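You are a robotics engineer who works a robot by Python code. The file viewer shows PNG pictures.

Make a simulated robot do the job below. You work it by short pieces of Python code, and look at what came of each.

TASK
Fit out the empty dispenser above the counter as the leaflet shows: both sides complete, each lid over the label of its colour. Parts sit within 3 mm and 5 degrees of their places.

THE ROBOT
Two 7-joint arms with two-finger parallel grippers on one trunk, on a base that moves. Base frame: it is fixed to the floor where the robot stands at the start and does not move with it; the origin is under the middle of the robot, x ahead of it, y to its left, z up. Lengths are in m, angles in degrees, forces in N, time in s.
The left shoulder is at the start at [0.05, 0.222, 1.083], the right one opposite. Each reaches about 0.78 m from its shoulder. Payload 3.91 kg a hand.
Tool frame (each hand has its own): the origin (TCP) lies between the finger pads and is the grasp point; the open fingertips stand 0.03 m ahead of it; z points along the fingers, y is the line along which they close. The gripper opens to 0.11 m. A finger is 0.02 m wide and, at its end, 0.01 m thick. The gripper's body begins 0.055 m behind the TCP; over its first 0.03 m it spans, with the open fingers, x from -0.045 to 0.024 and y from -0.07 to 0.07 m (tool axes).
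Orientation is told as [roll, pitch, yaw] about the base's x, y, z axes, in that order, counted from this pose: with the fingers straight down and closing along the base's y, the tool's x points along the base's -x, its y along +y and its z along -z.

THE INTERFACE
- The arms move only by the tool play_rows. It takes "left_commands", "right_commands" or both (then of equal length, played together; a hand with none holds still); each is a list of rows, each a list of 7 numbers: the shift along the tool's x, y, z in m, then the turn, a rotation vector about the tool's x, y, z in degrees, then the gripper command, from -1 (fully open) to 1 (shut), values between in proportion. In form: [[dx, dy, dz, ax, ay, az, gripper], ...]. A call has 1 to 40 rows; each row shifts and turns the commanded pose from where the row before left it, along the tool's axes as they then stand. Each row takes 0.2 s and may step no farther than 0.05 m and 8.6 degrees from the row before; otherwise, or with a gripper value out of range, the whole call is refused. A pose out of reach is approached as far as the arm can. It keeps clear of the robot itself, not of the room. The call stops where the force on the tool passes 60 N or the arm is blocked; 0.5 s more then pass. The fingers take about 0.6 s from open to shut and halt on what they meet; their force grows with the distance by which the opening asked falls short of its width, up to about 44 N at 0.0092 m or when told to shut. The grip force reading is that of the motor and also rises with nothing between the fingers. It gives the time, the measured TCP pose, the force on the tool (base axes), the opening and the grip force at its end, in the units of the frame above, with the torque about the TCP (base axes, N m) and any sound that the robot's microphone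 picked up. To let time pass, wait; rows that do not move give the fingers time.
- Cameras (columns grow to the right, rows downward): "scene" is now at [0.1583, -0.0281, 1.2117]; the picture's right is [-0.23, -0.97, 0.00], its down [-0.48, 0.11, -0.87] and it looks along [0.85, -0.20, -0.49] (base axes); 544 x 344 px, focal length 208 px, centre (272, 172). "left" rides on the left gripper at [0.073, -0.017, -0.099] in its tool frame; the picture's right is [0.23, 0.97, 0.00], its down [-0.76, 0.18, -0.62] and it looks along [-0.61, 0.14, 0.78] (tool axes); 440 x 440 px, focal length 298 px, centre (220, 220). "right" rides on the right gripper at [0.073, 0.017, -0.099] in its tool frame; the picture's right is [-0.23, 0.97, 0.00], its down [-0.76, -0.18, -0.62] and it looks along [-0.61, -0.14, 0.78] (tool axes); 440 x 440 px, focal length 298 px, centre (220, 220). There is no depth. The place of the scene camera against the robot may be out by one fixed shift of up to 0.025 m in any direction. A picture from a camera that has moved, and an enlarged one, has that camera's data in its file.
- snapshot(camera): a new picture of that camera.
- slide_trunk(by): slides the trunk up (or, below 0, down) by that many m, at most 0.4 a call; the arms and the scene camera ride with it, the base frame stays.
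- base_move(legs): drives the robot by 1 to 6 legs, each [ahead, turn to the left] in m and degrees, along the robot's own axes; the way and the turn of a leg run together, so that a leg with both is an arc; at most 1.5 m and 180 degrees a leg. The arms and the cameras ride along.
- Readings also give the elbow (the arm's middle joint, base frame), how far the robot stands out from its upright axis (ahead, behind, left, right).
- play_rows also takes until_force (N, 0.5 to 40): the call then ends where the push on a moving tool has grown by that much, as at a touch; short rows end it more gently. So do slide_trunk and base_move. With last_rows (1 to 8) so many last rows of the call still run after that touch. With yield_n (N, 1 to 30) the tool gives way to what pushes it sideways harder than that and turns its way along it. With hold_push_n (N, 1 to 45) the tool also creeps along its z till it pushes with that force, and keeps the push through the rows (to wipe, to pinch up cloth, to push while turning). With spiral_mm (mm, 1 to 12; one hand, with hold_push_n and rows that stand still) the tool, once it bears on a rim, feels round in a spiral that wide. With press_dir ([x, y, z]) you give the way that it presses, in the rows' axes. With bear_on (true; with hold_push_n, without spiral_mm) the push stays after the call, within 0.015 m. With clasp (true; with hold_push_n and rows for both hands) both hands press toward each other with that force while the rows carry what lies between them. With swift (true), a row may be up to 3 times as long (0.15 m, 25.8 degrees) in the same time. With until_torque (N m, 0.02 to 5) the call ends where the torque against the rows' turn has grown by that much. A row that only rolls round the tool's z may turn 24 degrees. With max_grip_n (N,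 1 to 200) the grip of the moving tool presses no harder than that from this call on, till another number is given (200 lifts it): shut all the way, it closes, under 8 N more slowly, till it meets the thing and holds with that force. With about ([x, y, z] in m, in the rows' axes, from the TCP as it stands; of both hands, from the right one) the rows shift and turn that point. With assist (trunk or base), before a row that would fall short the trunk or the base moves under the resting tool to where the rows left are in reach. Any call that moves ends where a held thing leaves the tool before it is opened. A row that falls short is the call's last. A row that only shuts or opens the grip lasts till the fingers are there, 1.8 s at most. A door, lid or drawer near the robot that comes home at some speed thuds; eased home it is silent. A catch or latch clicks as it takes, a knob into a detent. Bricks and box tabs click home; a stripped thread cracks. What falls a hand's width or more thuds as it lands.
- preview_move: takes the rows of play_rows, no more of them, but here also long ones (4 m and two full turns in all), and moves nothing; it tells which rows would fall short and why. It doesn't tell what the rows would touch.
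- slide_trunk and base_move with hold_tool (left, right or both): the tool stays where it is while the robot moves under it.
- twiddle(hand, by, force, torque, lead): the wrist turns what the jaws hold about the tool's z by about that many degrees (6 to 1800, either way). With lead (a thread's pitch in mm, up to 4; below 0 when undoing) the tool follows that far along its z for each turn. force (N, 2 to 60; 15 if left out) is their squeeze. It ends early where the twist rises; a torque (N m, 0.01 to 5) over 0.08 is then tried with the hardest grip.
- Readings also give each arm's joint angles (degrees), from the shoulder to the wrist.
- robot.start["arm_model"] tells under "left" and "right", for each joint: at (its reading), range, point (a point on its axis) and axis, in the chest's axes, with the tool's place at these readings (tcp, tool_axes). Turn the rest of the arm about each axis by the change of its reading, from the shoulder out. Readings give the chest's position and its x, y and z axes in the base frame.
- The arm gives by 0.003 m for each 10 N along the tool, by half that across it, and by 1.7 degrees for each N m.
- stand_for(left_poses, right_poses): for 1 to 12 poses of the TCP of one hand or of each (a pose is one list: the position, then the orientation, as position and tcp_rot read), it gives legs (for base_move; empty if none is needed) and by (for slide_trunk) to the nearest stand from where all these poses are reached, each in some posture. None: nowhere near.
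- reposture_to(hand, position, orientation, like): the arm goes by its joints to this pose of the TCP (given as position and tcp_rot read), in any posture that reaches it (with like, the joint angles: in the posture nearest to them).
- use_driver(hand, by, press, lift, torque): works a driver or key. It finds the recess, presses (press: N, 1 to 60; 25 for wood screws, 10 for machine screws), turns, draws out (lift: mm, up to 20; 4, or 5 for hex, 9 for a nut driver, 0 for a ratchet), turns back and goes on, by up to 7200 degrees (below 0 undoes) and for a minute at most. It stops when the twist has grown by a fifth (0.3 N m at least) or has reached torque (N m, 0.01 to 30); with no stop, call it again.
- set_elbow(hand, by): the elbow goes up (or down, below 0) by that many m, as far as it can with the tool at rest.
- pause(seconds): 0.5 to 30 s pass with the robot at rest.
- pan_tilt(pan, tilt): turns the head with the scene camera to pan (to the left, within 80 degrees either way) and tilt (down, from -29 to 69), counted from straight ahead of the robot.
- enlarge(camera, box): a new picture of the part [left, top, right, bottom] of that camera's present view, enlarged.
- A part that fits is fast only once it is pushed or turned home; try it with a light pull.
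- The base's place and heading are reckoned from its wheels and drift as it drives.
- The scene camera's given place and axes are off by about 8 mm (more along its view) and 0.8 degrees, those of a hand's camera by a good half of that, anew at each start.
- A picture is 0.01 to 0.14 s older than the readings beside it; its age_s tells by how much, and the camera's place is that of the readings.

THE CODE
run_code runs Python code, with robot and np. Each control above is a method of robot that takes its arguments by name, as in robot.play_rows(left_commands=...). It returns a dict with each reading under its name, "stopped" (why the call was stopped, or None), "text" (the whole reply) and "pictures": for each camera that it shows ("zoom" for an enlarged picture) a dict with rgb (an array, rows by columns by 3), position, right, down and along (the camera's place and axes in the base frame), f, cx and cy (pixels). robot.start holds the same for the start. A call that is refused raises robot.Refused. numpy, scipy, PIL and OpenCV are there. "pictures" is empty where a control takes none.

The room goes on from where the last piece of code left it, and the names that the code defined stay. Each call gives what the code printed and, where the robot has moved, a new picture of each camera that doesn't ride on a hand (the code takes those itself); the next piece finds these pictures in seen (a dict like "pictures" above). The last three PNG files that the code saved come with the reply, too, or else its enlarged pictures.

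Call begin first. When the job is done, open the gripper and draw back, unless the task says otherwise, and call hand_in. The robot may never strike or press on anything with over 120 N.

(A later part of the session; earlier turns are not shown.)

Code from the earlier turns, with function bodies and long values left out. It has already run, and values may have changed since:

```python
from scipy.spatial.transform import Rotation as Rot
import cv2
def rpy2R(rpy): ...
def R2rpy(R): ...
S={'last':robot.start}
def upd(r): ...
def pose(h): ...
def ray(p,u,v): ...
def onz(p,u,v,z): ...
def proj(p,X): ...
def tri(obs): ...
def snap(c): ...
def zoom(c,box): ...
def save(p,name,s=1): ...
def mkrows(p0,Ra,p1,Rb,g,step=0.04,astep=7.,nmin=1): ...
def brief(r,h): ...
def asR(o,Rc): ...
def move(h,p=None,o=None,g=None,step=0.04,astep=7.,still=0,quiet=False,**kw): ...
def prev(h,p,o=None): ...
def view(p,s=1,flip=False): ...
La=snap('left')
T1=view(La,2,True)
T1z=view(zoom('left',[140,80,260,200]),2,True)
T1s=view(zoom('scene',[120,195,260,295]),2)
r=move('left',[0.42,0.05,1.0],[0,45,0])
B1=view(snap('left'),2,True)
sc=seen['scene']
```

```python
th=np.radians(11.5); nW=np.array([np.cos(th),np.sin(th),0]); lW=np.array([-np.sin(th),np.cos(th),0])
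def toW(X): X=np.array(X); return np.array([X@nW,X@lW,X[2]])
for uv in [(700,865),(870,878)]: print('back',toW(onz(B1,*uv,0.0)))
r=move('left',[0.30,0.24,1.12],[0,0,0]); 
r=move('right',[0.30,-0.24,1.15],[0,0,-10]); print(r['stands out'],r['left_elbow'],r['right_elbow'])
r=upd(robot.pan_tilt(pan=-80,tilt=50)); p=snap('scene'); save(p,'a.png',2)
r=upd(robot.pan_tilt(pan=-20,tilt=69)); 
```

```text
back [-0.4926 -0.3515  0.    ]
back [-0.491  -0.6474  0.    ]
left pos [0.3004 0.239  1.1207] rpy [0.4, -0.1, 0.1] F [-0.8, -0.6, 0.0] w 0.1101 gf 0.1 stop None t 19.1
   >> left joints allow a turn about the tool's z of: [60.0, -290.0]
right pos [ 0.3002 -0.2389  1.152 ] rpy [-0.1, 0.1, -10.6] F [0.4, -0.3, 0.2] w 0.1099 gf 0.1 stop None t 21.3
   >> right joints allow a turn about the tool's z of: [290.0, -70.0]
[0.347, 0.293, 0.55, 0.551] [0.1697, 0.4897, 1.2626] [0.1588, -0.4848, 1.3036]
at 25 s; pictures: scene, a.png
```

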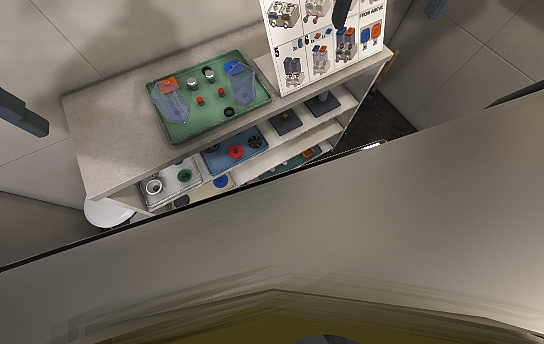

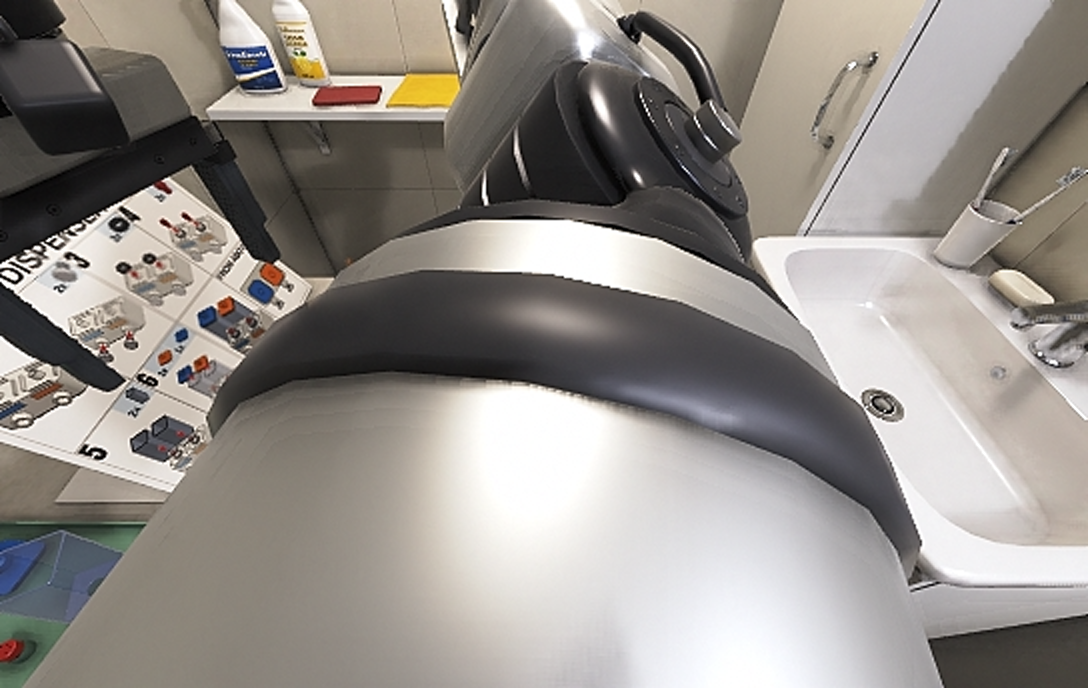

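```python
P=view(p,2); print(P['position'])
for uv in [(755,240),(915,585),(1088,580),(950,240),(960,262)]: print('sink',toW(onz(P,*uv,0.85)),toW(onz(P,*uv,0.95)))
print(toW(onz(P,800,232,0.85)))
r=upd(robot.pan_tilt(pan=80,tilt=25)); p=snap('scene'); save(p,'a.png')
r=upd(robot.pan_tilt(pan=-80,tilt=15)); p=snap('scene'); save(p,'b.png')
r=upd(robot.pan_tilt(pan=-20,tilt=35)); 
```

```text
[ 0.0571 -0.0983  1.3118]
sink [-0.3667 -0.7322  0.85  ] [-0.2794 -0.597   0.95  ]
sink [-0.3269 -0.1788  0.85  ] [-0.2482 -0.1634  0.95  ]
sink [-0.499  -0.1783  0.85  ] [-0.3831 -0.163   0.95  ]
sink [-0.723  -0.7223  0.85  ] [-0.5585 -0.5892  0.95  ]
sink [-0.6992 -0.6601  0.85  ] [-0.5399 -0.5405  0.95  ]
[-0.4593 -0.7543  0.85  ]
at 31 s; pictures: scene, a.png, b.png
```

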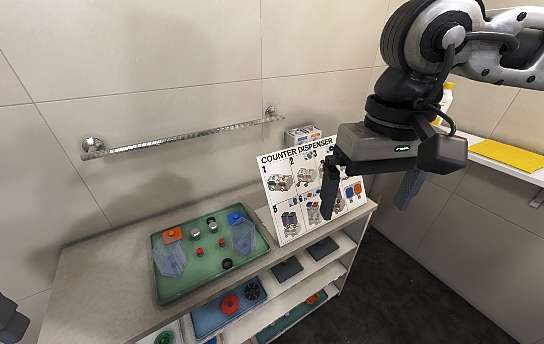

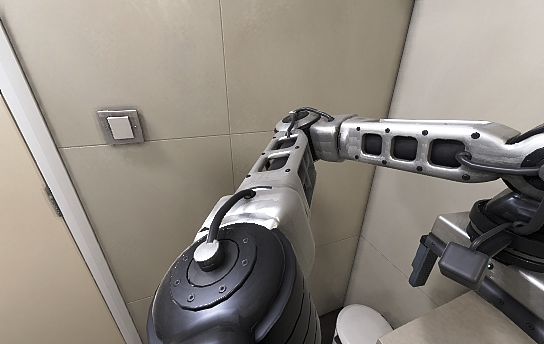

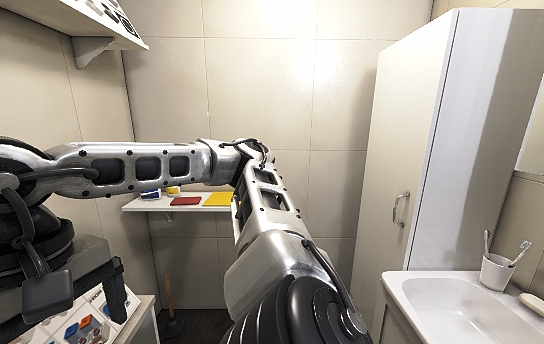

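```python
r=upd(robot.base_move(legs=[[0.06,0],[0,-74],[0.255,0],[0,100.5]])); print(r['text'])
```

```text
t: 41.0
left_position: [0.287, 0.1004, 1.1196]
left_tcp_rot: [0.3, 0.2, 26.1]
left_wrist_force: [0.5, 0.1, 0.1]
left_torque: [0.02, 0.01, 0.0]
left_grip_width: 0.1101
left_finger_force: 0.0
left_joint angles: [107.8, 68.4, -88.5, 133.9, -72.7, 98.8, -113.0]
left_elbow: [0.0594, 0.2714, 1.261]
right_position: [0.4975, -0.329, 1.1528]
right_tcp_rot: [-0.1, 0.2, 16.2]
right_wrist_force: [-0.5, -0.2, -0.8]
right_torque: [0.01, -0.05, 0.01]
right_grip_width: 0.1099
right_finger_force: 0.0
right_joint angles: [127.4, 66.6, -103.5, 131.0, -65.0, 96.4, -106.1]
right_elbow: [0.4832, -0.6129, 1.304]
trunk travel left (down, up): [-0.465, 0.017]
robot x, y, heading: [0.1226, -0.2429, 26.2]
stands out: [0.349, 0.293, 0.551, 0.55]
chest position: [0.1226, -0.2474, 1.2233]
chest axes: [[0.8984, 0.4391, 0.0], [-0.4391, 0.8984, -0.0002], [-0.0001, 0.0002, 1.0]]
head pan, tilt: [-20.0, 35.0]
at 41 s; pictures: scene
```

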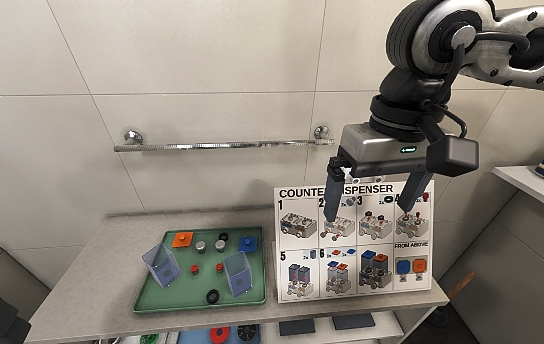

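```python
r=upd(robot.base_move(legs=[[0.12,0]])); print(r['text'])
print(toW(list(r['robot x, y, heading'][:2])+[0]))
```

```text
t: 45.5
left_position: [0.3538, 0.1323, 1.1206]
left_tcp_rot: [0.4, 0.2, 26.1]
left_wrist_force: [-0.4, -0.9, -0.4]
left_torque: [-0.01, 0.02, 0.0]
left_grip_width: 0.1101
left_finger_force: 0.0
left_joint angles: [107.8, 68.4, -88.5, 133.9, -72.7, 98.8, -113.0]
left_elbow: [0.1274, 0.3032, 1.2627]
right_position: [0.5644, -0.2953, 1.1528]
right_tcp_rot: [0.0, 0.2, 16.2]
right_wrist_force: [0.6, -0.5, 0.5]
right_torque: [0.01, -0.01, 0.0]
right_grip_width: 0.1099
right_finger_force: 0.1
right_joint angles: [127.4, 66.6, -103.5, 131.0, -65.0, 96.4, -106.1]
right_elbow: [0.547, -0.5823, 1.3047]
trunk travel left (down, up): [-0.465, 0.017]
robot x, y, heading: [0.1907, -0.212, 26.0]
stands out: [0.349, 0.293, 0.551, 0.55]
chest position: [0.1897, -0.2145, 1.2235]
chest axes: [[0.8982, 0.4396, 0.0], [-0.4396, 0.8982, 0.0], [0.0, 0.0, 1.0]]
head pan, tilt: [-20.0, 35.0]
stops so far: 1
stopped in leg 1: the robot was blocked (the scanner: something stands in the base's way); the commanded pose is now the measured one
[ 0.1446 -0.2458  0.    ]
at 45 s; pictures: scene
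```

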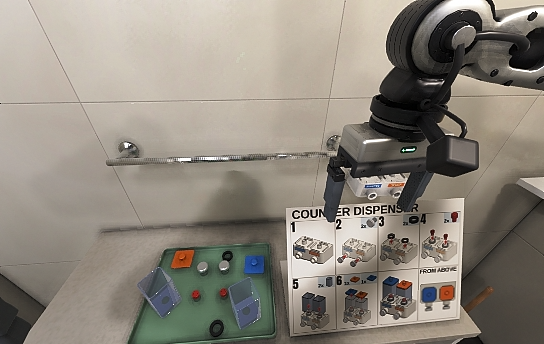

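```python
def W(n,l,z): return nW*n+lW*l+np.array([0,0,z])
AZ=11.5
def ori(az,phi,cam=1,roll=0):
    a=np.radians(az+AZ);f=np.radians(phi)
    z=np.array([np.sin(f)*np.cos(a),np.sin(f)*np.sin(a),-np.cos(f)])
    x=cam*np.array([np.cos(f)*np.cos(a),np.cos(f)*np.sin(a),np.sin(f)])
    return np.stack([x,np.cross(z,x),z],1)@Rot.from_euler('z',roll,degrees=True).as_matrix()
def snapz(h,X,half=60,s=2,flip=False):
    """zoom around world point X; keeps the tool pose with it"""
    p=snap(h); u,v=proj(p,X)
    Wd,Hd=p['rgb'].shape[1],p['rgb'].shape[0]
    hx=half*Wd/Hd
    u=np.clip(u,hx,Wd-hx);v=np.clip(v,half,Hd-half)
    z=view(zoom(h,[round(u-hx),round(v-half),round(u-hx)+round(2*hx),round(v-half)+2*half]),s,flip)
    if h!='scene': z['tool']=pose(h); z['hand']=h
    return z
def snapf(h,s=1,flip=False):
    z=view(snap(h),s,flip)
    if h!='scene': z['tool']=pose(h); z['hand']=h
    return z
DC=W(0.76,-0.635,0.96)
r=move('right',W(0.56,-0.55,1.17),ori(0,15,-1))
V=[]
z=snapz('right',DC,70,2,True);V.append(z);save(z,'a.png')
r=move('right',W(0.50,-0.52,1.17),ori(0,0,-1,90))
r=move('right',W(0.50,-0.52,1.17),ori(0,0,1))
r=move('right',W(0.60,-0.60,1.14),ori(0,60,1)); print(r['right_joint angles'],r['right_elbow'])
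z=snapf('right',2);save(z,'b.png')
```

```text
right pos [ 0.6582 -0.428   1.1684] rpy [0.1, -14.7, 11.5] F [-0.8, -0.1, 0.6] w 0.1099 gf 0.0 stop None t 46.9
   >> right joints allow a turn about the tool's z of: [300.0, -30.0]
   >> stops so far: 1
right pos [ 0.5929 -0.4101  1.1707] rpy [0.1, -0.2, -78.5] F [0.2, -0.1, 0.3] w 0.1099 gf 0.0 stop None t 49.8
   >> right joints allow a turn about the tool's z of: [200.0, -140.0]
   >> stops so far: 1
right pos [ 0.5954 -0.4099  1.1697] rpy [0.0, 0.1, -168.7] F [-0.7, 0.0, -0.5] w 0.1099 gf 0.0 stop None t 52.8
   >> right joints allow a turn about the tool's z of: [110.0, -230.0]
   >> stops so far: 1
right pos [ 0.7074 -0.4685  1.1381] rpy [-0.2, 60.1, -168.4] F [-0.3, -0.3, -0.8] w 0.1099 gf 0.0 stop None t 55.0
   >> right joints allow a turn about the tool's z of: [160.0, -270.0]
   >> stops so far: 1
[122.0, 123.3, -109.1, 139.3, -128.5, 57.4, 37.3] [0.3348, -0.6758, 1.1444]
at 55 s; pictures: scene, a.png, b.png
```

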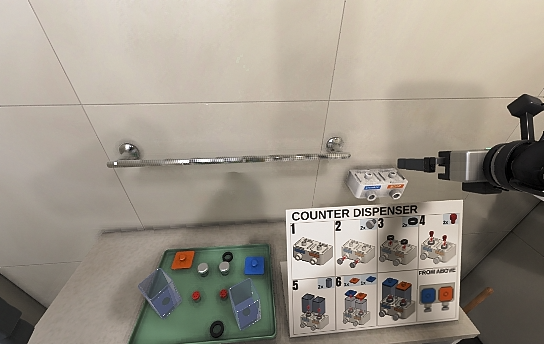

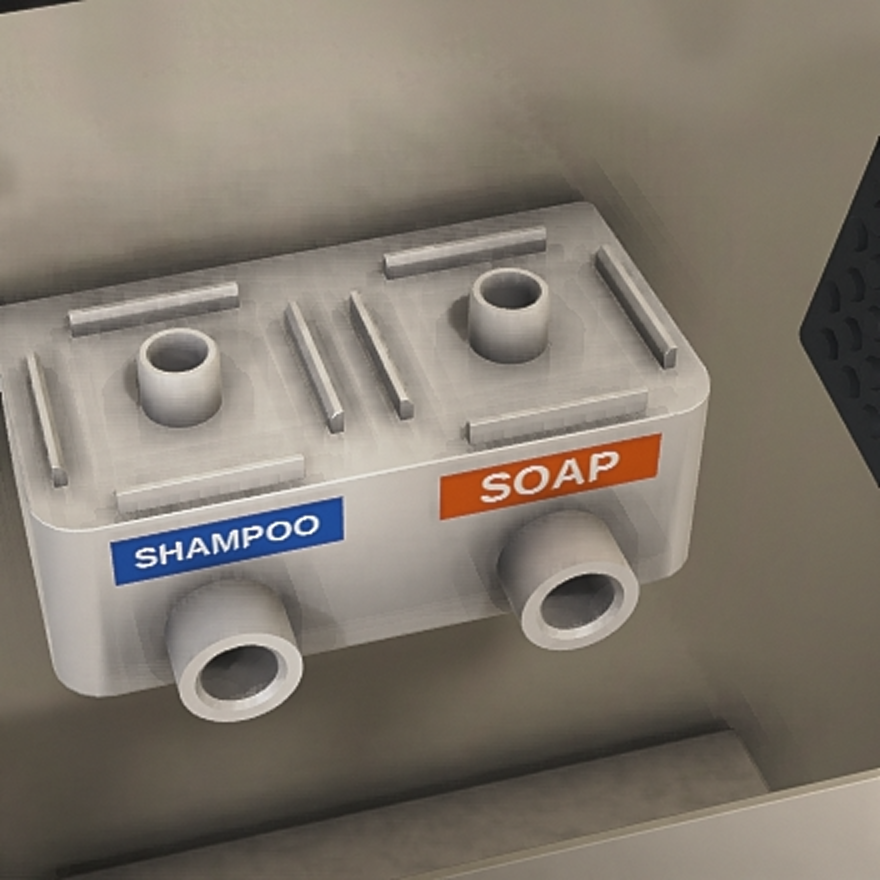

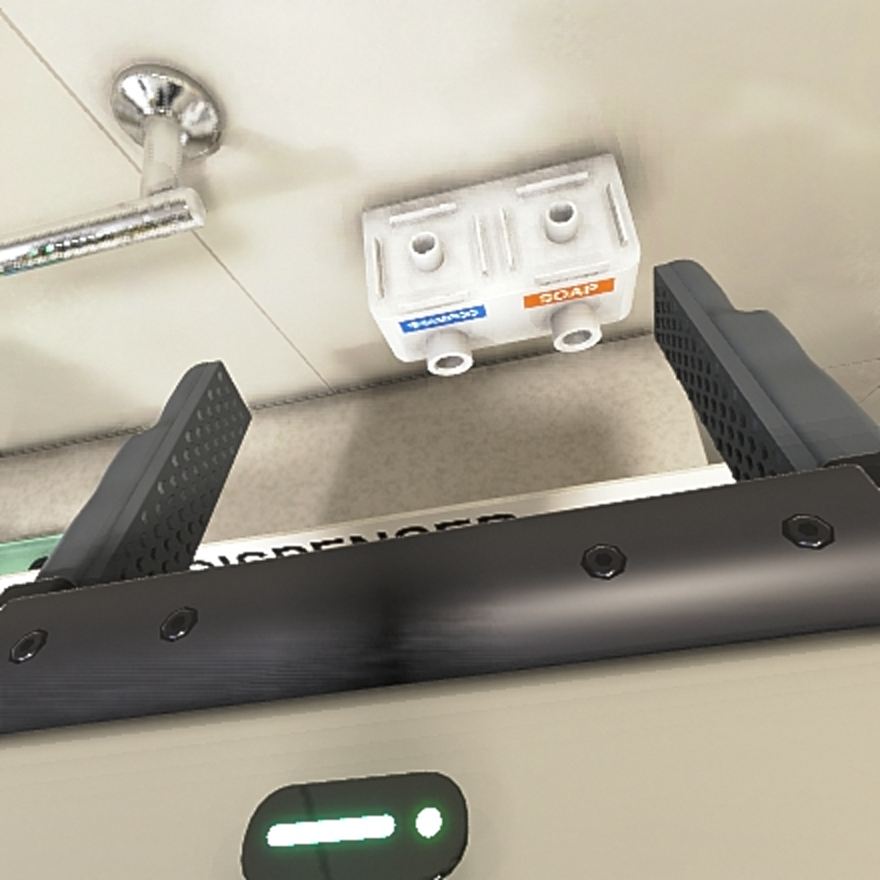

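```python
CAM={'right':np.array([0.073,0.017,-0.099]),'left':np.array([0.073,-0.017,-0.099])}
def brief(r,h):
    print(h,'W',toW(r[h+'_position']),'rpy',r[h+'_tcp_rot'],'F',r[h+'_wrist_force'],'w',r[h+'_grip_width'],'gf',r[h+'_finger_force'],'stop',r['stopped'],'t',r['t'])
    std=('t:','left_','right_','trunk travel','robot x','stands out','chest','head pan','stops so far','right joints allow','left joints allow')
    for l in r['text'].split('\n'):
        if not l.startswith(std): print('   >>',l)
def lookpose(h,X,R,dist,ang=22):
    d=R@np.array([-np.sin(np.radians(ang)),-0.08 if h=='right' else 0.08,np.cos(np.radians(ang))]); d/=np.linalg.norm(d)
    return X-d*dist-R@CAM[h]
V.append(snapz('right',DC,75))
cands=[(0,60,0,0.30),(35,60,0,0.30),(-35,60,0,0.30),(-50,70,0,0.32),(0,45,0,0.28),(-20,55,45,0.30),(0,50,-50,0.30),(0,40,-90,0.3),(-10,40,80,0.3)]
for az,phi,roll,dist in cands:
    R=ori(az,phi,1,roll); p=lookpose('right',DC,R,dist)
    print((az,phi,roll),toW(p),toW(p+R@CAM['right']),toW(p-R[:,2]*0.19))
```

```text
(0, 60, 0) [ 0.6251 -0.6419  1.0829] [ 0.5759 -0.6589  1.1957] [ 0.4606 -0.6419  1.1779]
(35, 60, 0) [ 0.6535 -0.718   1.0829] [ 0.6229 -0.7602  1.1957] [ 0.5187 -0.8124  1.1779]
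(-35, 60, 0) [ 0.6455 -0.5633  1.0829] [ 0.5955 -0.549   1.1957] [ 0.5108 -0.4689  1.1779]
(-50, 70, 0) [ 0.6449 -0.511   1.071 ] [ 0.5881 -0.4698  1.1734] [ 0.5301 -0.3743  1.136 ]
(0, 45, 0) [ 0.6693 -0.6403  1.0953] [ 0.6509 -0.6573  1.2169] [ 0.535  -0.6403  1.2296]
(-20, 55, 45) [ 0.6239 -0.62    1.0808] [ 0.5473 -0.6599  1.1701] [ 0.4776 -0.5668  1.1898]
(0, 50, -50) [ 0.643  -0.6096  1.0979] [ 0.6057 -0.5646  1.2074] [ 0.4974 -0.6096  1.22  ]
(0, 40, -90) [ 0.6507 -0.596   1.101 ] [ 0.6001 -0.523   1.1878] [ 0.5286 -0.596   1.2466]
(-10, 40, 80) [ 0.6402 -0.6541  1.0965] [ 0.5615 -0.7162  1.1698] [ 0.52   -0.6329  1.2421]
at 55 s; pictures: 067_zoom.png
```

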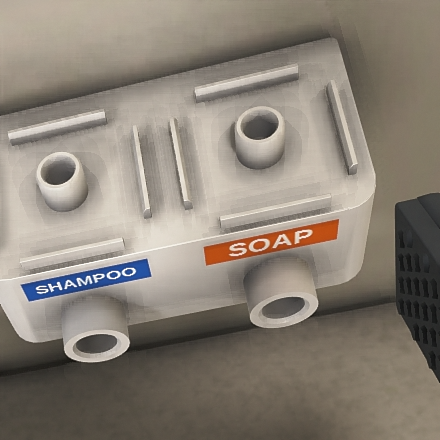

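```python
from scipy.ndimage import map_coordinates, gaussian_filter
from scipy.optimize import least_squares
def quad(p,col,near=None):
    im=p['rgb'].astype(float)
    s=(im[...,2]-im[...,0]) if col=='b' else (im[...,0]-im[...,2]-25)
    s=gaussian_filter(s,1.0)
    m=(s>(35 if col=='b' else 60)).astype(np.uint8)
    m=cv2.morphologyEx(m,cv2.MORPH_CLOSE,np.ones((5,5),np.uint8))
    cs,_=cv2.findContours(m,cv2.RETR_EXTERNAL,cv2.CHAIN_APPROX_NONE)
    cs=[c for c in cs if cv2.contourArea(c)>800]
    if not cs: return None
    c=max(cs,key=cv2.contourArea) if near is None else min(cs,key=lambda c:np.linalg.norm(c[:,0].mean(0)-near))
    h=cv2.convexHull(c)
    for e in np.arange(1,20,0.5):
        q=cv2.approxPolyDP(h,e,True)
        if len(q)<=4: break
    if len(q)!=4: return None
    q=q[:,0].astype(float); cen=q.mean(0); lines=[]
    for i in range(4):
        a,b=q[i],q[(i+1)%4]; t=(b-a)/np.linalg.norm(b-a); nn=np.array([t[1],-t[0]])
        if nn@(a-cen)<0: nn=-nn
        pts=[]; ds=np.arange(-5,6.01,0.25)
        for f in np.linspace(0.12,0.88,30):
            P=a+(b-a)*f+np.outer(ds,nn); v=map_coordinates(s,[P[:,1],P[:,0]],order=1)
            g=-np.gradient(v); g=np.clip(g-g.max()*0.4,0,None)
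            if g.sum()>0: pts.append(a+(b-a)*f+nn*(g@ds)/g.sum())
        vx,vy,x0,y0=cv2.fitLine(np.array(pts,np.float32),cv2.DIST_HUBER,0,0.01,0.01).ravel()
        lines.append(np.cross([x0,y0,1],[x0+vx*100,y0+vy*100,1]))
    out=[]
    for i in range(4):
        x=np.cross(lines[i-1],lines[i]); out.append(x[:2]/x[2]+0.5)
    out=np.array(out)
    # order TL,TR,BR,BL by hitting a wall-parallel plane
    w=[]
    for u,v in out:
        o,d=ray(p,u,v); w.append(toW(o+d*(0.735-o@nW)/(d@nW)))
    w=np.array(w); idx=np.argsort(-w[:,1]); Lf=sorted(idx[:2],key=lambda i:-w[i,2]); Rt=sorted(idx[2:],key=lambda i:-w[i,2])
    return out[[Lf[0],Rt[0],Rt[1],Lf[1]]]
Q=[np.vstack([quad(v,'b'),quad(v,'o')]) for v in V]
print(Q[0])
for k in range(8):
    X,res=tri([(v,*q[k]) for v,q in zip(V,Q)]); print(toW(X),res)
```

```text
[[110.8671 543.2132]
 [342.626  497.1309]
 [343.4245 539.4587]
 [116.0652 585.6392]
 [440.9593 477.1602]
 [661.1241 433.3832]
 [656.314  476.3528]
 [440.2326 520.0036]]
[ 0.742  -0.5564  0.9684] [0.002 0.002]
[ 0.7418 -0.6061  0.9683] [0.002 0.002]
[ 0.7429 -0.6064  0.9545] [0.002 0.002]
[ 0.7424 -0.5564  0.9552] [0.002 0.002]
[ 0.7422 -0.628   0.9678] [0.002 0.002]
[ 0.7429 -0.6784  0.9666] [0.0018 0.0018]
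[ 0.7426 -0.6782  0.9541] [0.0019 0.0019]
[ 0.7425 -0.6281  0.9548] [0.002 0.002]
at 55 s; pictures: none, as the robot has not moved
```

```python
DC=W(0.755,-0.617,0.962)
def goto(h,p,R,tol=0.0015,**kw):
    r=move(h,p,R,quiet=True,still=2,**kw)
    return r
th_=[]
for az,phi,roll,dist in [(0,60,0,0.31),(30,60,0,0.31),(0,45,0,0.29),(-10,42,70,0.31),(-20,55,35,0.31),(-35,60,0,0.31),(-50,70,0,0.34),(0,50,-50,0.31),(0,42,-90,0.31)]:
    R=ori(az,phi,1,roll); p=lookpose('right',DC,R,dist)
    p0,Ra=pose('right')
    t=robot.preview_move(right_commands=mkrows(p0,Ra,p,R,-1,0.04,7))['text']
    if 'every row' not in t: print((az,phi,roll),t); continue
    r=goto('right',p,R); brief(r,'right')
    if r['stopped']: break
    z=snapz('right',DC,85); V.append(z); th_.append(cv2.resize(z['rgb'],(300,300)))
while len(th_)<9: th_.append(np.zeros((300,300,3),np.uint8))
save(np.vstack([np.hstack(th_[i:i+3]) for i in (0,3,6)]),'a.png')
```

```text
right W [ 0.6149 -0.6233  1.0939] rpy [-0.2, 60.1, -168.5] F [0.0, 0.0, -0.2] w 0.1099 gf 0.1 stop None t 55.8
right W [ 0.6365 -0.6949  1.0926] rpy [0.4, 60.0, -138.5] F [0.5, -0.7, -0.6] w 0.1099 gf 0.0 stop None t 57.4
right W [ 0.6589 -0.6229  1.1063] rpy [0.1, 45.1, -168.3] F [0.8, 0.1, 0.3] w 0.1099 gf 0.0 stop None t 59.0
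right W [ 0.6302 -0.6391  1.1065] rpy [-40.2, 12.7, 106.6] F [0.2, 0.0, -0.3] w 0.1099 gf 0.0 stop None t 61.9
right W [ 0.6166 -0.5988  1.0966] rpy [-39.1, 42.0, 121.0] F [-1.0, 1.0, -0.3] w 0.1099 gf 0.1 stop None t 63.6
right W [ 0.6343 -0.5424  1.0908] rpy [0.6, 60.5, 156.8] F [0.1, 0.7, -0.4] w 0.1099 gf 0.1 stop None t 65.2
right W [ 0.6286 -0.4836  1.0882] rpy [0.0, 69.8, 141.9] F [0.1, 0.2, 0.7] w 0.1099 gf 0.1 stop None t 66.6
right W [ 0.6334 -0.5882  1.106 ] rpy [42.5, 29.3, -106.8] F [0.9, 0.7, 0.6] w 0.1099 gf 0.0 stop None t 69.7
right W [ 0.6363 -0.5747  1.1086] rpy [41.8, 0.1, -78.6] F [-0.2, 0.3, 1.0] w 0.1099 gf 0.0 stop None t 71.5
at 72 s; pictures: scene, a.png
```

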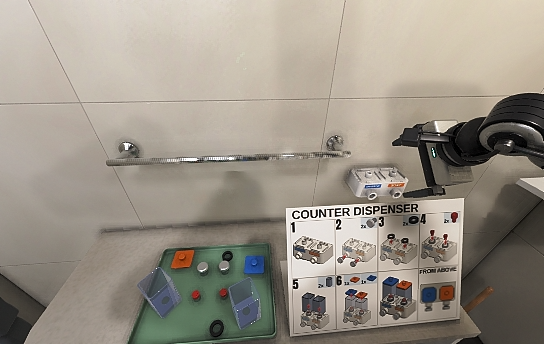

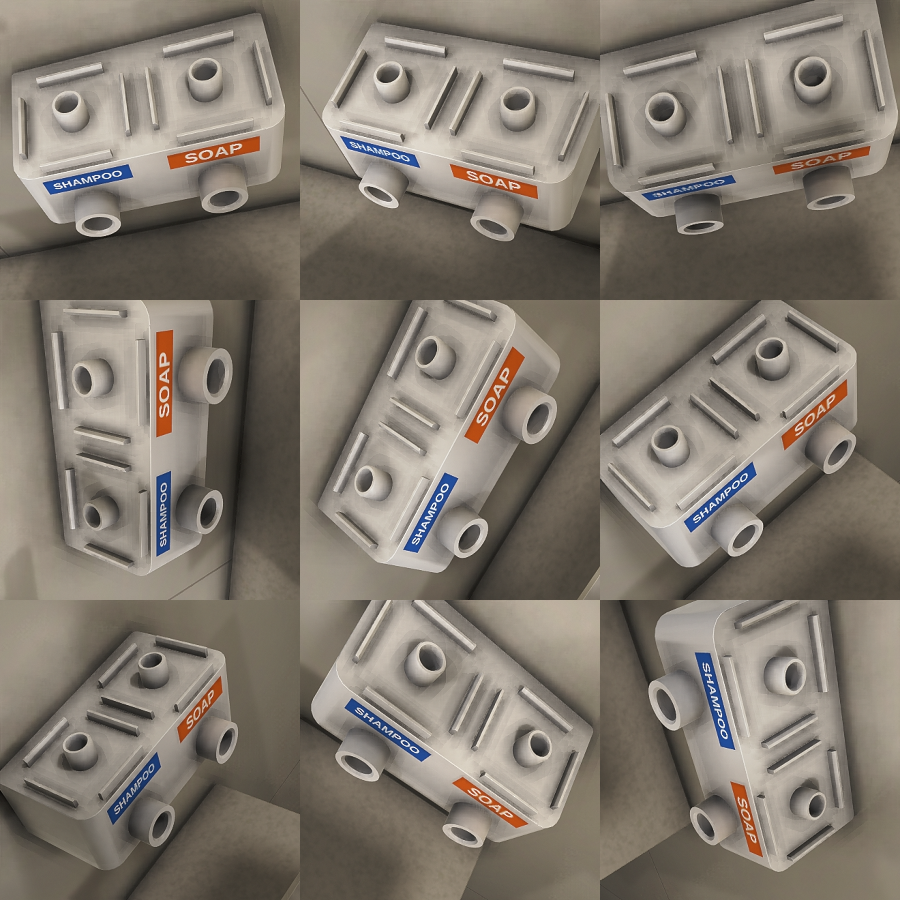

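```python
def camR(p): return np.stack([p['right'],p['down'],p['along']],1)
def corr(p,c,e=None):
    """c: mount correction in tool axes (shift 3, turn 3 in degrees)"""
    q=dict(p); Rt=p['tool'][1]
    dR=Rot.from_rotvec(Rt@c[3:6],degrees=True).as_matrix(); pos=p['position']+Rt@c[:3]
    if e is not None:
        eR=Rot.from_rotvec(e[3:6],degrees=True).as_matrix(); pos=p['tool'][0]+e[:3]+eR@(pos-p['tool'][0]); dR=eR@dR
    q['position']=pos
    for k in ('right','down','along'): q[k]=dR@p[k]
    return q
Q=[np.vstack([quad(v,'b'),quad(v,'o')]) for v in V]
def labels(x):
    c=x[:3];a=np.radians(x[3]);l=np.array([-np.sin(a),np.cos(a),0]);w,h,s=x[4:7]
    return np.array([c+l*(sg*s/2+dy*w/2)+[0,0,dz*h/2] for sg in (1,-1) for dy,dz in ((1,1),(-1,1),(-1,-1),(1,-1))])
def resid(x,sp=0.0005,sr=0.12):
    c=x[7:13];P=labels(x);out=[c[:3]/0.004,c[3:]/0.5]
    for i,(v,q) in enumerate(zip(V,Q)):
        e=x[13+6*i:19+6*i]
        out+= [((proj(corr(v,c,e),P)-q)/0.7).ravel(),e[:3]/sp,e[3:]/sr]
    return np.concatenate(out)
x0=np.r_[W(0.742,-0.617,0.961),11.5,0.05,0.013,0.072,np.zeros(6+6*len(V))]
sol=least_squares(resid,x0,x_scale='jac');x=sol.x
cov=np.linalg.inv(sol.jac.T@sol.jac)
print(toW(x[:3]),x[3:7],'\ncam',x[7:13]*[1e3,1e3,1e3,1,1,1],'\nsd',np.sqrt(np.diag(cov))[:13],sol.cost)
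print(x[13:].reshape(-1,6)*[1e3,1e3,1e3,1,1,1])
for i,(v,q) in enumerate(zip(V,Q)): print(np.abs(proj(corr(v,x[7:13],x[13+6*i:19+6*i]),labels(x))-q).max().round(2),end=' ')
print()
for v in V[:4]: print(v['tool'][1].T@(v['position']-v['tool'][0]))
```

```text
[ 0.7388 -0.6166  0.9687] [10.9922  0.0437  0.0117  0.0676] 
cam [ -2.9814 -21.9886  18.1948  -3.6786  -1.1128  -1.3967] 
sd [0.0005 0.0002 0.0005 0.1714 0.0002 0.0001 0.0003 0.0008 0.0005 0.0015 0.1357 0.0989 0.1231] 61608.90094441506
[[ 1.1418 -2.4838  1.7154 -0.8713 -0.582  -0.4542]
 [ 1.6531 -1.0622 -1.6744  0.1012 -0.0261  0.2333]
 [-1.0707 -2.6942  2.3558  0.1219 -0.1168  0.0157]
 [-0.8803 -5.0655  4.9411  0.5467 -0.0947  0.6428]
 [ 0.0433 17.81   -8.4404 -3.8186 -0.5234 -1.0081]
 [-2.51   -0.6019 -0.3959  0.7174  0.2896 -0.6272]
 [-1.6975 -1.5899  0.7767  0.1198 -0.0096 -0.0356]
 [-0.1044 -1.6152 -1.3167 -0.0641  0.0149  0.739 ]
 [ 0.8437 -4.1352 -2.4021 -0.262   0.069   1.2712]
 [ 1.5068 -0.7644  1.081   0.3375 -0.083  -0.2478]
 [ 1.0743  2.2021  3.3595  0.8835 -0.1611 -1.0039]]
11.98 14.67 15.64 14.54 140.4 11.82 11.63 11.11 7.35 11.09 10.99 
[ 0.072   0.018  -0.0993]
[ 0.0745  0.0154 -0.0983]
[ 0.0729  0.015  -0.0983]
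[ 0.0739  0.0167 -0.0987]
at 72 s; pictures: none, as the robot has not moved
```

```python
Vall=list(V);Qall=list(Q)
V=[v for i,v in enumerate(Vall) if i!=4];Q=[v for i,v in enumerate(Qall) if i!=4]
x0=np.r_[W(0.742,-0.617,0.961),11.5,0.05,0.013,0.072,np.zeros(6+6*len(V))]
for sp,sr in [(0.0005,0.12),(0.00005,0.01)]:
    sol=least_squares(lambda x:resid(x,sp,sr),x0,x_scale='jac');x=sol.x
    cov=np.linalg.inv(sol.jac.T@sol.jac)
    print(toW(x[:3]),x[3:7],'\ncam',x[7:13]*[1e3,1e3,1e3,1,1,1],'\nsd',np.sqrt(np.diag(cov))[:13],sol.cost)
    print(x[13:].reshape(-1,6)*[1e3,1e3,1e3,1,1,1])
    for i,(v,q) in enumerate(zip(V,Q)): print(np.abs(proj(corr(v,x[7:13],x[13+6*i:19+6*i]),labels(x))-q).max().round(2),end=' ')
    print()
for v in V: print(v['tool'][1].T@(v['position']-v['tool'][0]), Rot.from_matrix(v['tool'][1].T@camR(v)).as_rotvec(degrees=True))
```

```text
[ 0.7371 -0.6177  0.9686] [11.0551  0.0499  0.0127  0.0717] 
cam [ 3.6057  3.021  -7.8914  0.1678 -0.3266  0.2243] 
sd [0.0005 0.0003 0.0006 0.1682 0.0003 0.0001 0.0004 0.0008 0.0007 0.0017 0.1347 0.1012 0.1206] 20.089985625649124
[[ 0.2144 -0.218  -0.1517  0.0104 -0.0003 -0.053 ]
 [ 0.2802 -0.123   0.1018 -0.0165 -0.0408 -0.0187]
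 [-0.0272 -0.6     0.1294 -0.0436 -0.0069 -0.0856]
 [-0.3671 -0.0169 -0.1383  0.046   0.0715  0.0196]
 [-0.202   0.3104 -0.2192  0.0201  0.0345  0.0725]
 [ 0.1454 -0.2499  0.0166 -0.0664 -0.0243  0.0187]
 [ 0.1814  0.6591 -0.0924  0.1071 -0.0032  0.0796]
 [ 0.079  -0.1533  0.166  -0.0487 -0.0242 -0.0385]
 [-0.2392 -0.1372 -0.1658 -0.0827  0.038   0.0727]
 [-0.065   0.5288  0.3536  0.0765 -0.0232 -0.0366]]
0.31 1.24 0.4 0.46 0.42 0.37 0.38 0.35 0.63 0.55 
[ 0.7369 -0.6179  0.9687] [11.2926  0.0505  0.0128  0.0726] 
cam [  3.2695   3.9399 -12.3746   0.3204   0.0633   0.1029] 
sd [0.0001 0.     0.0001 0.0784 0.0001 0.0001 0.0001 0.0002 0.0003 0.0006 0.0612 0.0513 0.0517] 334.7165920068564
[[-0.0272 -0.0376 -0.0199 -0.0039  0.0065 -0.0067]
 [ 0.088  -0.0039  0.0664 -0.0005 -0.0166 -0.0004]
 [ 0.1036 -0.3676 -0.0081 -0.0333 -0.0085 -0.0336]
 [-0.2083  0.0335 -0.0851 -0.0037  0.0229  0.0173]
 [-0.1431  0.1832 -0.0092  0.0172  0.0143  0.0195]
 [ 0.1214 -0.1663  0.0616 -0.0165 -0.0164 -0.0131]
 [ 0.1209  0.4447 -0.0398  0.0439 -0.0061  0.0393]
 [ 0.0017 -0.1453  0.0745 -0.0148 -0.0064 -0.0157]
 [-0.1552 -0.1283 -0.0771 -0.0138  0.0202 -0.0081]
 [ 0.0982  0.1877  0.0368  0.0181 -0.0123  0.0128]]
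0.72 1.24 2.03 1.52 1.76 1.4 2.65 1.85 1.69 2.02 
[ 0.072   0.018  -0.0993] [ 32.5725 -25.7762 -73.8361]
[ 0.0745  0.0154 -0.0983] [-27.4009 -34.5398  98.7744]
[ 0.0729  0.015  -0.0983] [-27.4277 -34.536   98.6851]
[ 0.0739  0.0167 -0.0987] [-27.4338 -34.4901  98.6214]
[ 0.0727  0.0159 -0.0985] [-27.3633 -34.5927  98.751 ]
[ 0.0714  0.0163 -0.0994] [-27.4384 -34.3078  98.8092]
[ 0.0747  0.0171 -0.0995] [-27.3853 -34.5321  98.7101]
[ 0.0723  0.0157 -0.0992] [-27.4447 -34.5718  98.8123]
[ 0.0752  0.0168 -0.0986] [-27.5292 -34.6047  98.8878]
[ 0.0738  0.0154 -0.0975] [-27.5126 -34.5516  98.7764]
at 72 s; pictures: none, as the robot has not moved
```

```python
sol=least_squares(lambda x:resid(x,0.0004,0.08),x0,x_scale='jac');xs=sol.x
CC={'right':xs[7:13].copy()}
print(xs[:13])
for i in range(3):
    r=upd(robot.pause(seconds=0.5)); p=snap('right'); print(r['right_position'],r['right_tcp_rot'],p['position'],p['along'])
r=goto('right',W(0.55,-0.55,1.14),ori(0,45,1)); print(r['right_position'],r['right_tcp_rot'])
for i in range(3):
    r=upd(robot.pause(seconds=0.5)); p=snap('right'); print(r['right_position'],r['right_tcp_rot'],p['position'],p['along'],pose('right')[1].T@(p['position']-pose('right')[0]))
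print(W(0.55,-0.55,1.14))
FP=[]
for g in (-1,0,0.7,1):
    r=move('right',g=g,still=5,quiet=True); 
    z=snapf('right',2); z['w']=r['right_grip_width']; FP.append(z); print(g,r['right_grip_width'],r['right_position'],z['position'])
save(FP[1],'a.png');save(FP[3],'b.png')
```

```text
[ 0.8455 -0.4584  0.9686 11.0697  0.05    0.0127  0.0718  0.0037  0.0031 -0.0084  0.1782 -0.3094  0.2163]
[0.7381, -0.4362, 1.1088] [41.8, 0.1, -78.6] [ 0.671  -0.3746  1.1918] [ 0.5278 -0.5125 -0.6773]
[0.7381, -0.4362, 1.1087] [41.8, 0.1, -78.6] [ 0.671  -0.3746  1.1918] [ 0.5276 -0.5125 -0.6775]
[0.7381, -0.4363, 1.1087] [41.8, 0.1, -78.6] [ 0.671  -0.3746  1.1918] [ 0.5276 -0.5125 -0.6775]
[0.6665, -0.4326, 1.1314] [15.6, 42.2, -145.1]
[0.6666, -0.4326, 1.1314] [15.7, 42.1, -145.1] [ 0.6508 -0.4286  1.2555] [ 0.109  -0.0153 -0.9939] [ 0.0753  0.015  -0.0989]
[0.6666, -0.4326, 1.1314] [15.7, 42.1, -145.1] [ 0.6508 -0.4285  1.2554] [ 0.109  -0.0156 -0.9939] [ 0.0753  0.0149 -0.0988]
[0.6666, -0.4326, 1.1314] [15.7, 42.1, -145.1] [ 0.6508 -0.4285  1.2555] [ 0.1091 -0.0156 -0.9939] [ 0.0753  0.0149 -0.0988]
[ 0.6486 -0.4293  1.14  ]
-1 0.1099 [0.6666, -0.4326, 1.1314] [ 0.6508 -0.4286  1.2554]
0 0.0555 [0.6666, -0.4326, 1.1314] [ 0.6508 -0.4286  1.2554]
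0.7 0.0163 [0.6666, -0.4326, 1.1314] [ 0.6508 -0.4286  1.2554]
1 0.0001 [0.6666, -0.4326, 1.1314] [ 0.6508 -0.4286  1.2554]
at 83 s; pictures: scene, a.png, b.png
```

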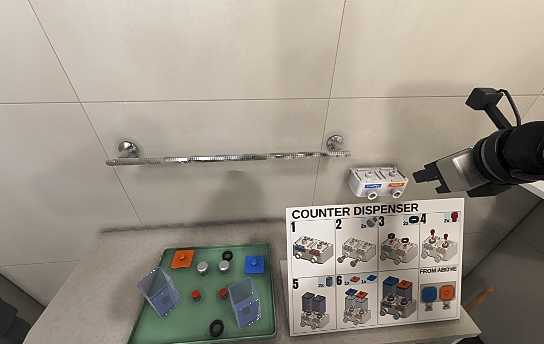

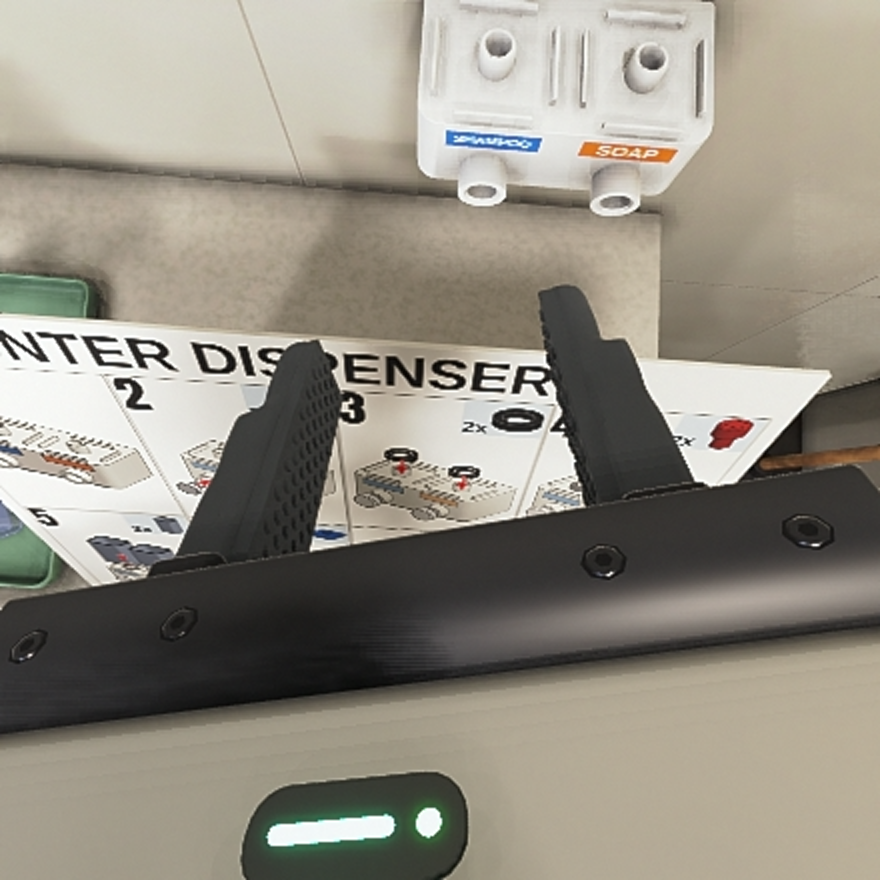

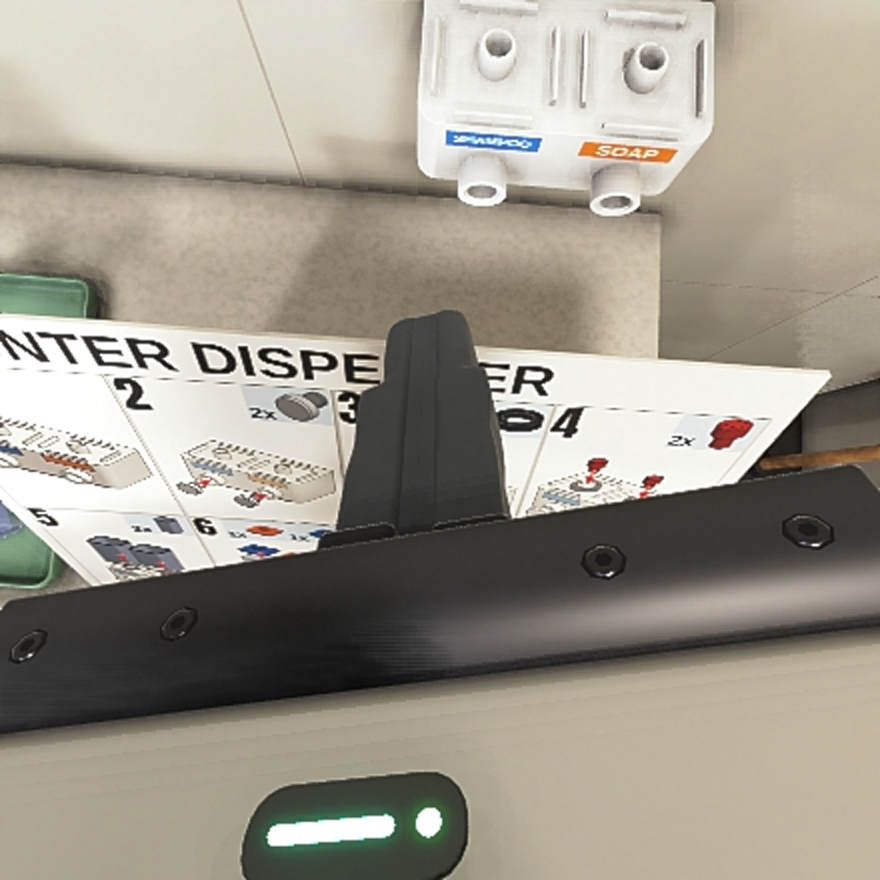

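```python
print(S['last']['text'])
MR={'right':Rot.from_matrix(np.array([v['tool'][1].T@camR(v) for v in Vall[1:]+FP[:1]])).mean().as_matrix()}
MR['left']=np.diag([1,-1,1])@MR['right']@np.diag([-1,1,1])
print(MR['right'].T,MR['left'].T)
CAM={'right':np.array([0.0733,0.0167,-0.0989]),'left':np.array([0.0733,-0.0167,-0.0989])}
def toolof(p,h):
    R=Rot.from_matrix(camR(p)@MR[h].T).as_matrix(); return p['position']-R@CAM[h],R
def cpose(h): return toolof(snap(h),h)
AM=robot.start['arm_model']
def fk(h,q,r=None):
    r=r or S['last']; m=AM[h]; R=np.eye(3); t=np.zeros(3); pts=[]
    for i in range(7):
        a=np.array(m['axis'][i]); a/=np.linalg.norm(a); pt=np.array(m['point'][i]); pts.append(R@pt+t)
        Ri=Rot.from_rotvec(a*(q[i]-m['at'][i]),degrees=True).as_matrix()
        t=t+R@(pt-Ri@pt); R=R@Ri
    C=np.array(r['chest axes']).T; c=np.array(r['chest position'])
    return c+C@(R@np.array(m['tcp'])+t), C@R@np.array(m['tool_axes']).T, c+np.array(pts)@C.T
print(cpose('right')[0],R2rpy(cpose('right')[1]),fk('right',S['last']['right_joint angles'])[0])
prev('right',W(0.55,-0.55,1.14),ori(0,45,1))
```

```text
t: 83.4
left_position: [0.3538, 0.1323, 1.1206]
left_tcp_rot: [0.4, 0.2, 26.1]
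left_wrist_force: [0.2, -0.8, -1.1]
left_mean force: [0.04, -0.07, 0.18]
left_torque: [0.0, 0.01, 0.03]
left_grip_width: 0.1101
left_finger_force: 0.2
left_joint angles: [108.2, 68.4, -88.8, 133.9, -72.5, 98.8, -113.0]
left_elbow: [0.1256, 0.3039, 1.2604]
right_position: [0.6666, -0.4326, 1.1314]
right_tcp_rot: [15.7, 42.1, -145.1]
right_wrist_force: [0.3, -0.3, -0.5]
right_mean force: [-0.28, 0.11, -0.01]
right_torque: [0.0, -0.01, -0.03]
right_grip_width: 0.0001
right_finger_force: 32.0
right_joint angles: [123.2, 113.5, -103.2, 143.8, -114.7, 78.8, 27.6]
right_elbow: [0.384, -0.6795, 1.1631]
right joints allow a turn about the tool's z of: [150.0, -200.0]
trunk travel left (down, up): [-0.467, 0.016]
robot x, y, heading: [0.1907, -0.212, 26.0]
stands out: [0.361, 0.293, 0.55, 0.567]
chest position: [0.1892, -0.2144, 1.2226]
chest axes: [[0.8982, 0.4396, 0.0], [-0.4396, 0.8982, 0.0], [0.0, 0.0, 1.0]]
head pan, tilt: [-20.0, 35.0]
stops so far: 1
[[-0.2269  0.9739 -0.0003]
 [-0.7617 -0.1777 -0.6231]
 [-0.6069 -0.1412  0.7821]] [[ 0.2269  0.9739  0.0003]
 [-0.7617  0.1777 -0.6231]
 [-0.6069  0.1412  0.7821]]
[ 0.6672 -0.4301  1.1323] [  15.6675   42.1204 -145.0087] [ 0.6665 -0.4319  1.1316]
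right hand would fall short: row 1, 2, 3 (row 1: joint 4 at its end (1 is at the shoulder); short by 0.005 m and 3.0 degrees; the last pose is in reach with the trunk moved by -0.05 m; with assist the robot looks for a place from which the rows are in reach)
at 83 s; pictures: scene
```

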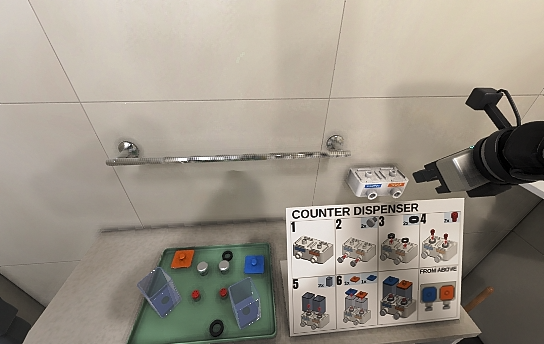

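```python
def fromtool(v,h='right'):
    q=dict(v); p,R=v['tool']; q['position']=p+R@CAM[h]
    C=R@MR[h]; 
    if camR(v)[:,0]@C[:,0]<0: C=C@np.diag([-1,-1,1])
    q['right'],q['down'],q['along']=C.T; return q
Vk=V
V=[fromtool(v) for v in Vk]
sol=least_squares(lambda x:resid(x,0.0004,0.08),x0,x_scale='jac');x=sol.x
print(sol.cost,x[:13]);print(x[13:].reshape(-1,6)*[1e3,1e3,1e3,1,1,1])
V=Vk
sol=least_squares(lambda x:resid(x,0.0004,0.08),x0,x_scale='jac');print(sol.cost)
for v in Vall[1:]: print((toolof(v,'right')[0]-v['tool'][0])*1e3)
```

```text
35.60706740985207 [ 0.8449 -0.4592  0.9688 11.1459  0.0499  0.0127  0.0716  0.0036  0.0032 -0.0078  0.2554 -0.3519  0.1805]
[[ 0.4913 -0.0176  0.1915  0.0104 -0.0866  0.0097]
 [ 0.6945  0.3525  0.5965  0.0618 -0.1246  0.0057]
 [-0.2558 -0.0186 -0.3121 -0.0082  0.0462  0.003 ]
 [-0.1362 -0.3175  0.1233 -0.0055  0.0083  0.0536]
 [ 0.1282  0.4487  0.0606  0.032  -0.0235  0.0483]
 [-0.6655 -0.4433 -0.6868 -0.0653  0.1131 -0.0191]
 [ 0.2312 -0.254   0.7135 -0.0656 -0.077  -0.0061]
 [-0.15    0.0163 -0.2595  0.0379  0.0418 -0.0349]
 [-0.0088  0.2045  0.3257  0.0098 -0.0233 -0.0206]
 [-0.329   0.029  -0.7527  0.0681  0.0927 -0.0249]]
25.118583090506203
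[0.7972 1.5537 0.796 ]
[-0.0907  1.6799 -0.6401]
[0.4251 0.2166 0.385 ]
[ 1.5964 -0.4945  0.6674]
[0.741  0.9264 0.2444]
[-0.8758  1.2691 -0.8709]
[-0.0274 -0.4148  1.5286]
[ 0.1275  1.3133 -0.8764]
[0.6034 1.4946 0.7503]
[-0.1442  0.3187 -1.7993]
at 83 s; pictures: none, as the robot has not moved
```

```python
xs=sol.x; CC['right']=xs[7:13].copy()
VC=[corr(v,xs[7:13],xs[13+6*i:19+6*i]) for i,v in enumerate(V)]
AZ=xs[3]; th=np.radians(AZ); nW=np.array([np.cos(th),np.sin(th),0]); lW=np.array([-np.sin(th),np.cos(th),0])
DO=xs[:3].copy(); LAB=labels(xs); print(AZ,toW(DO))
def D(n,l,z): return DO+W(n,l,z)
def toD(X): return toW(np.array(X)-DO)
save(VC[0],'a.png');save(VC[4],'b.png');save(VC[8],'c.png')
```

```text
11.06965325991213 [ 0.7417 -0.6122  0.9686]
at 83 s; pictures: a.png, b.png, c.png
```

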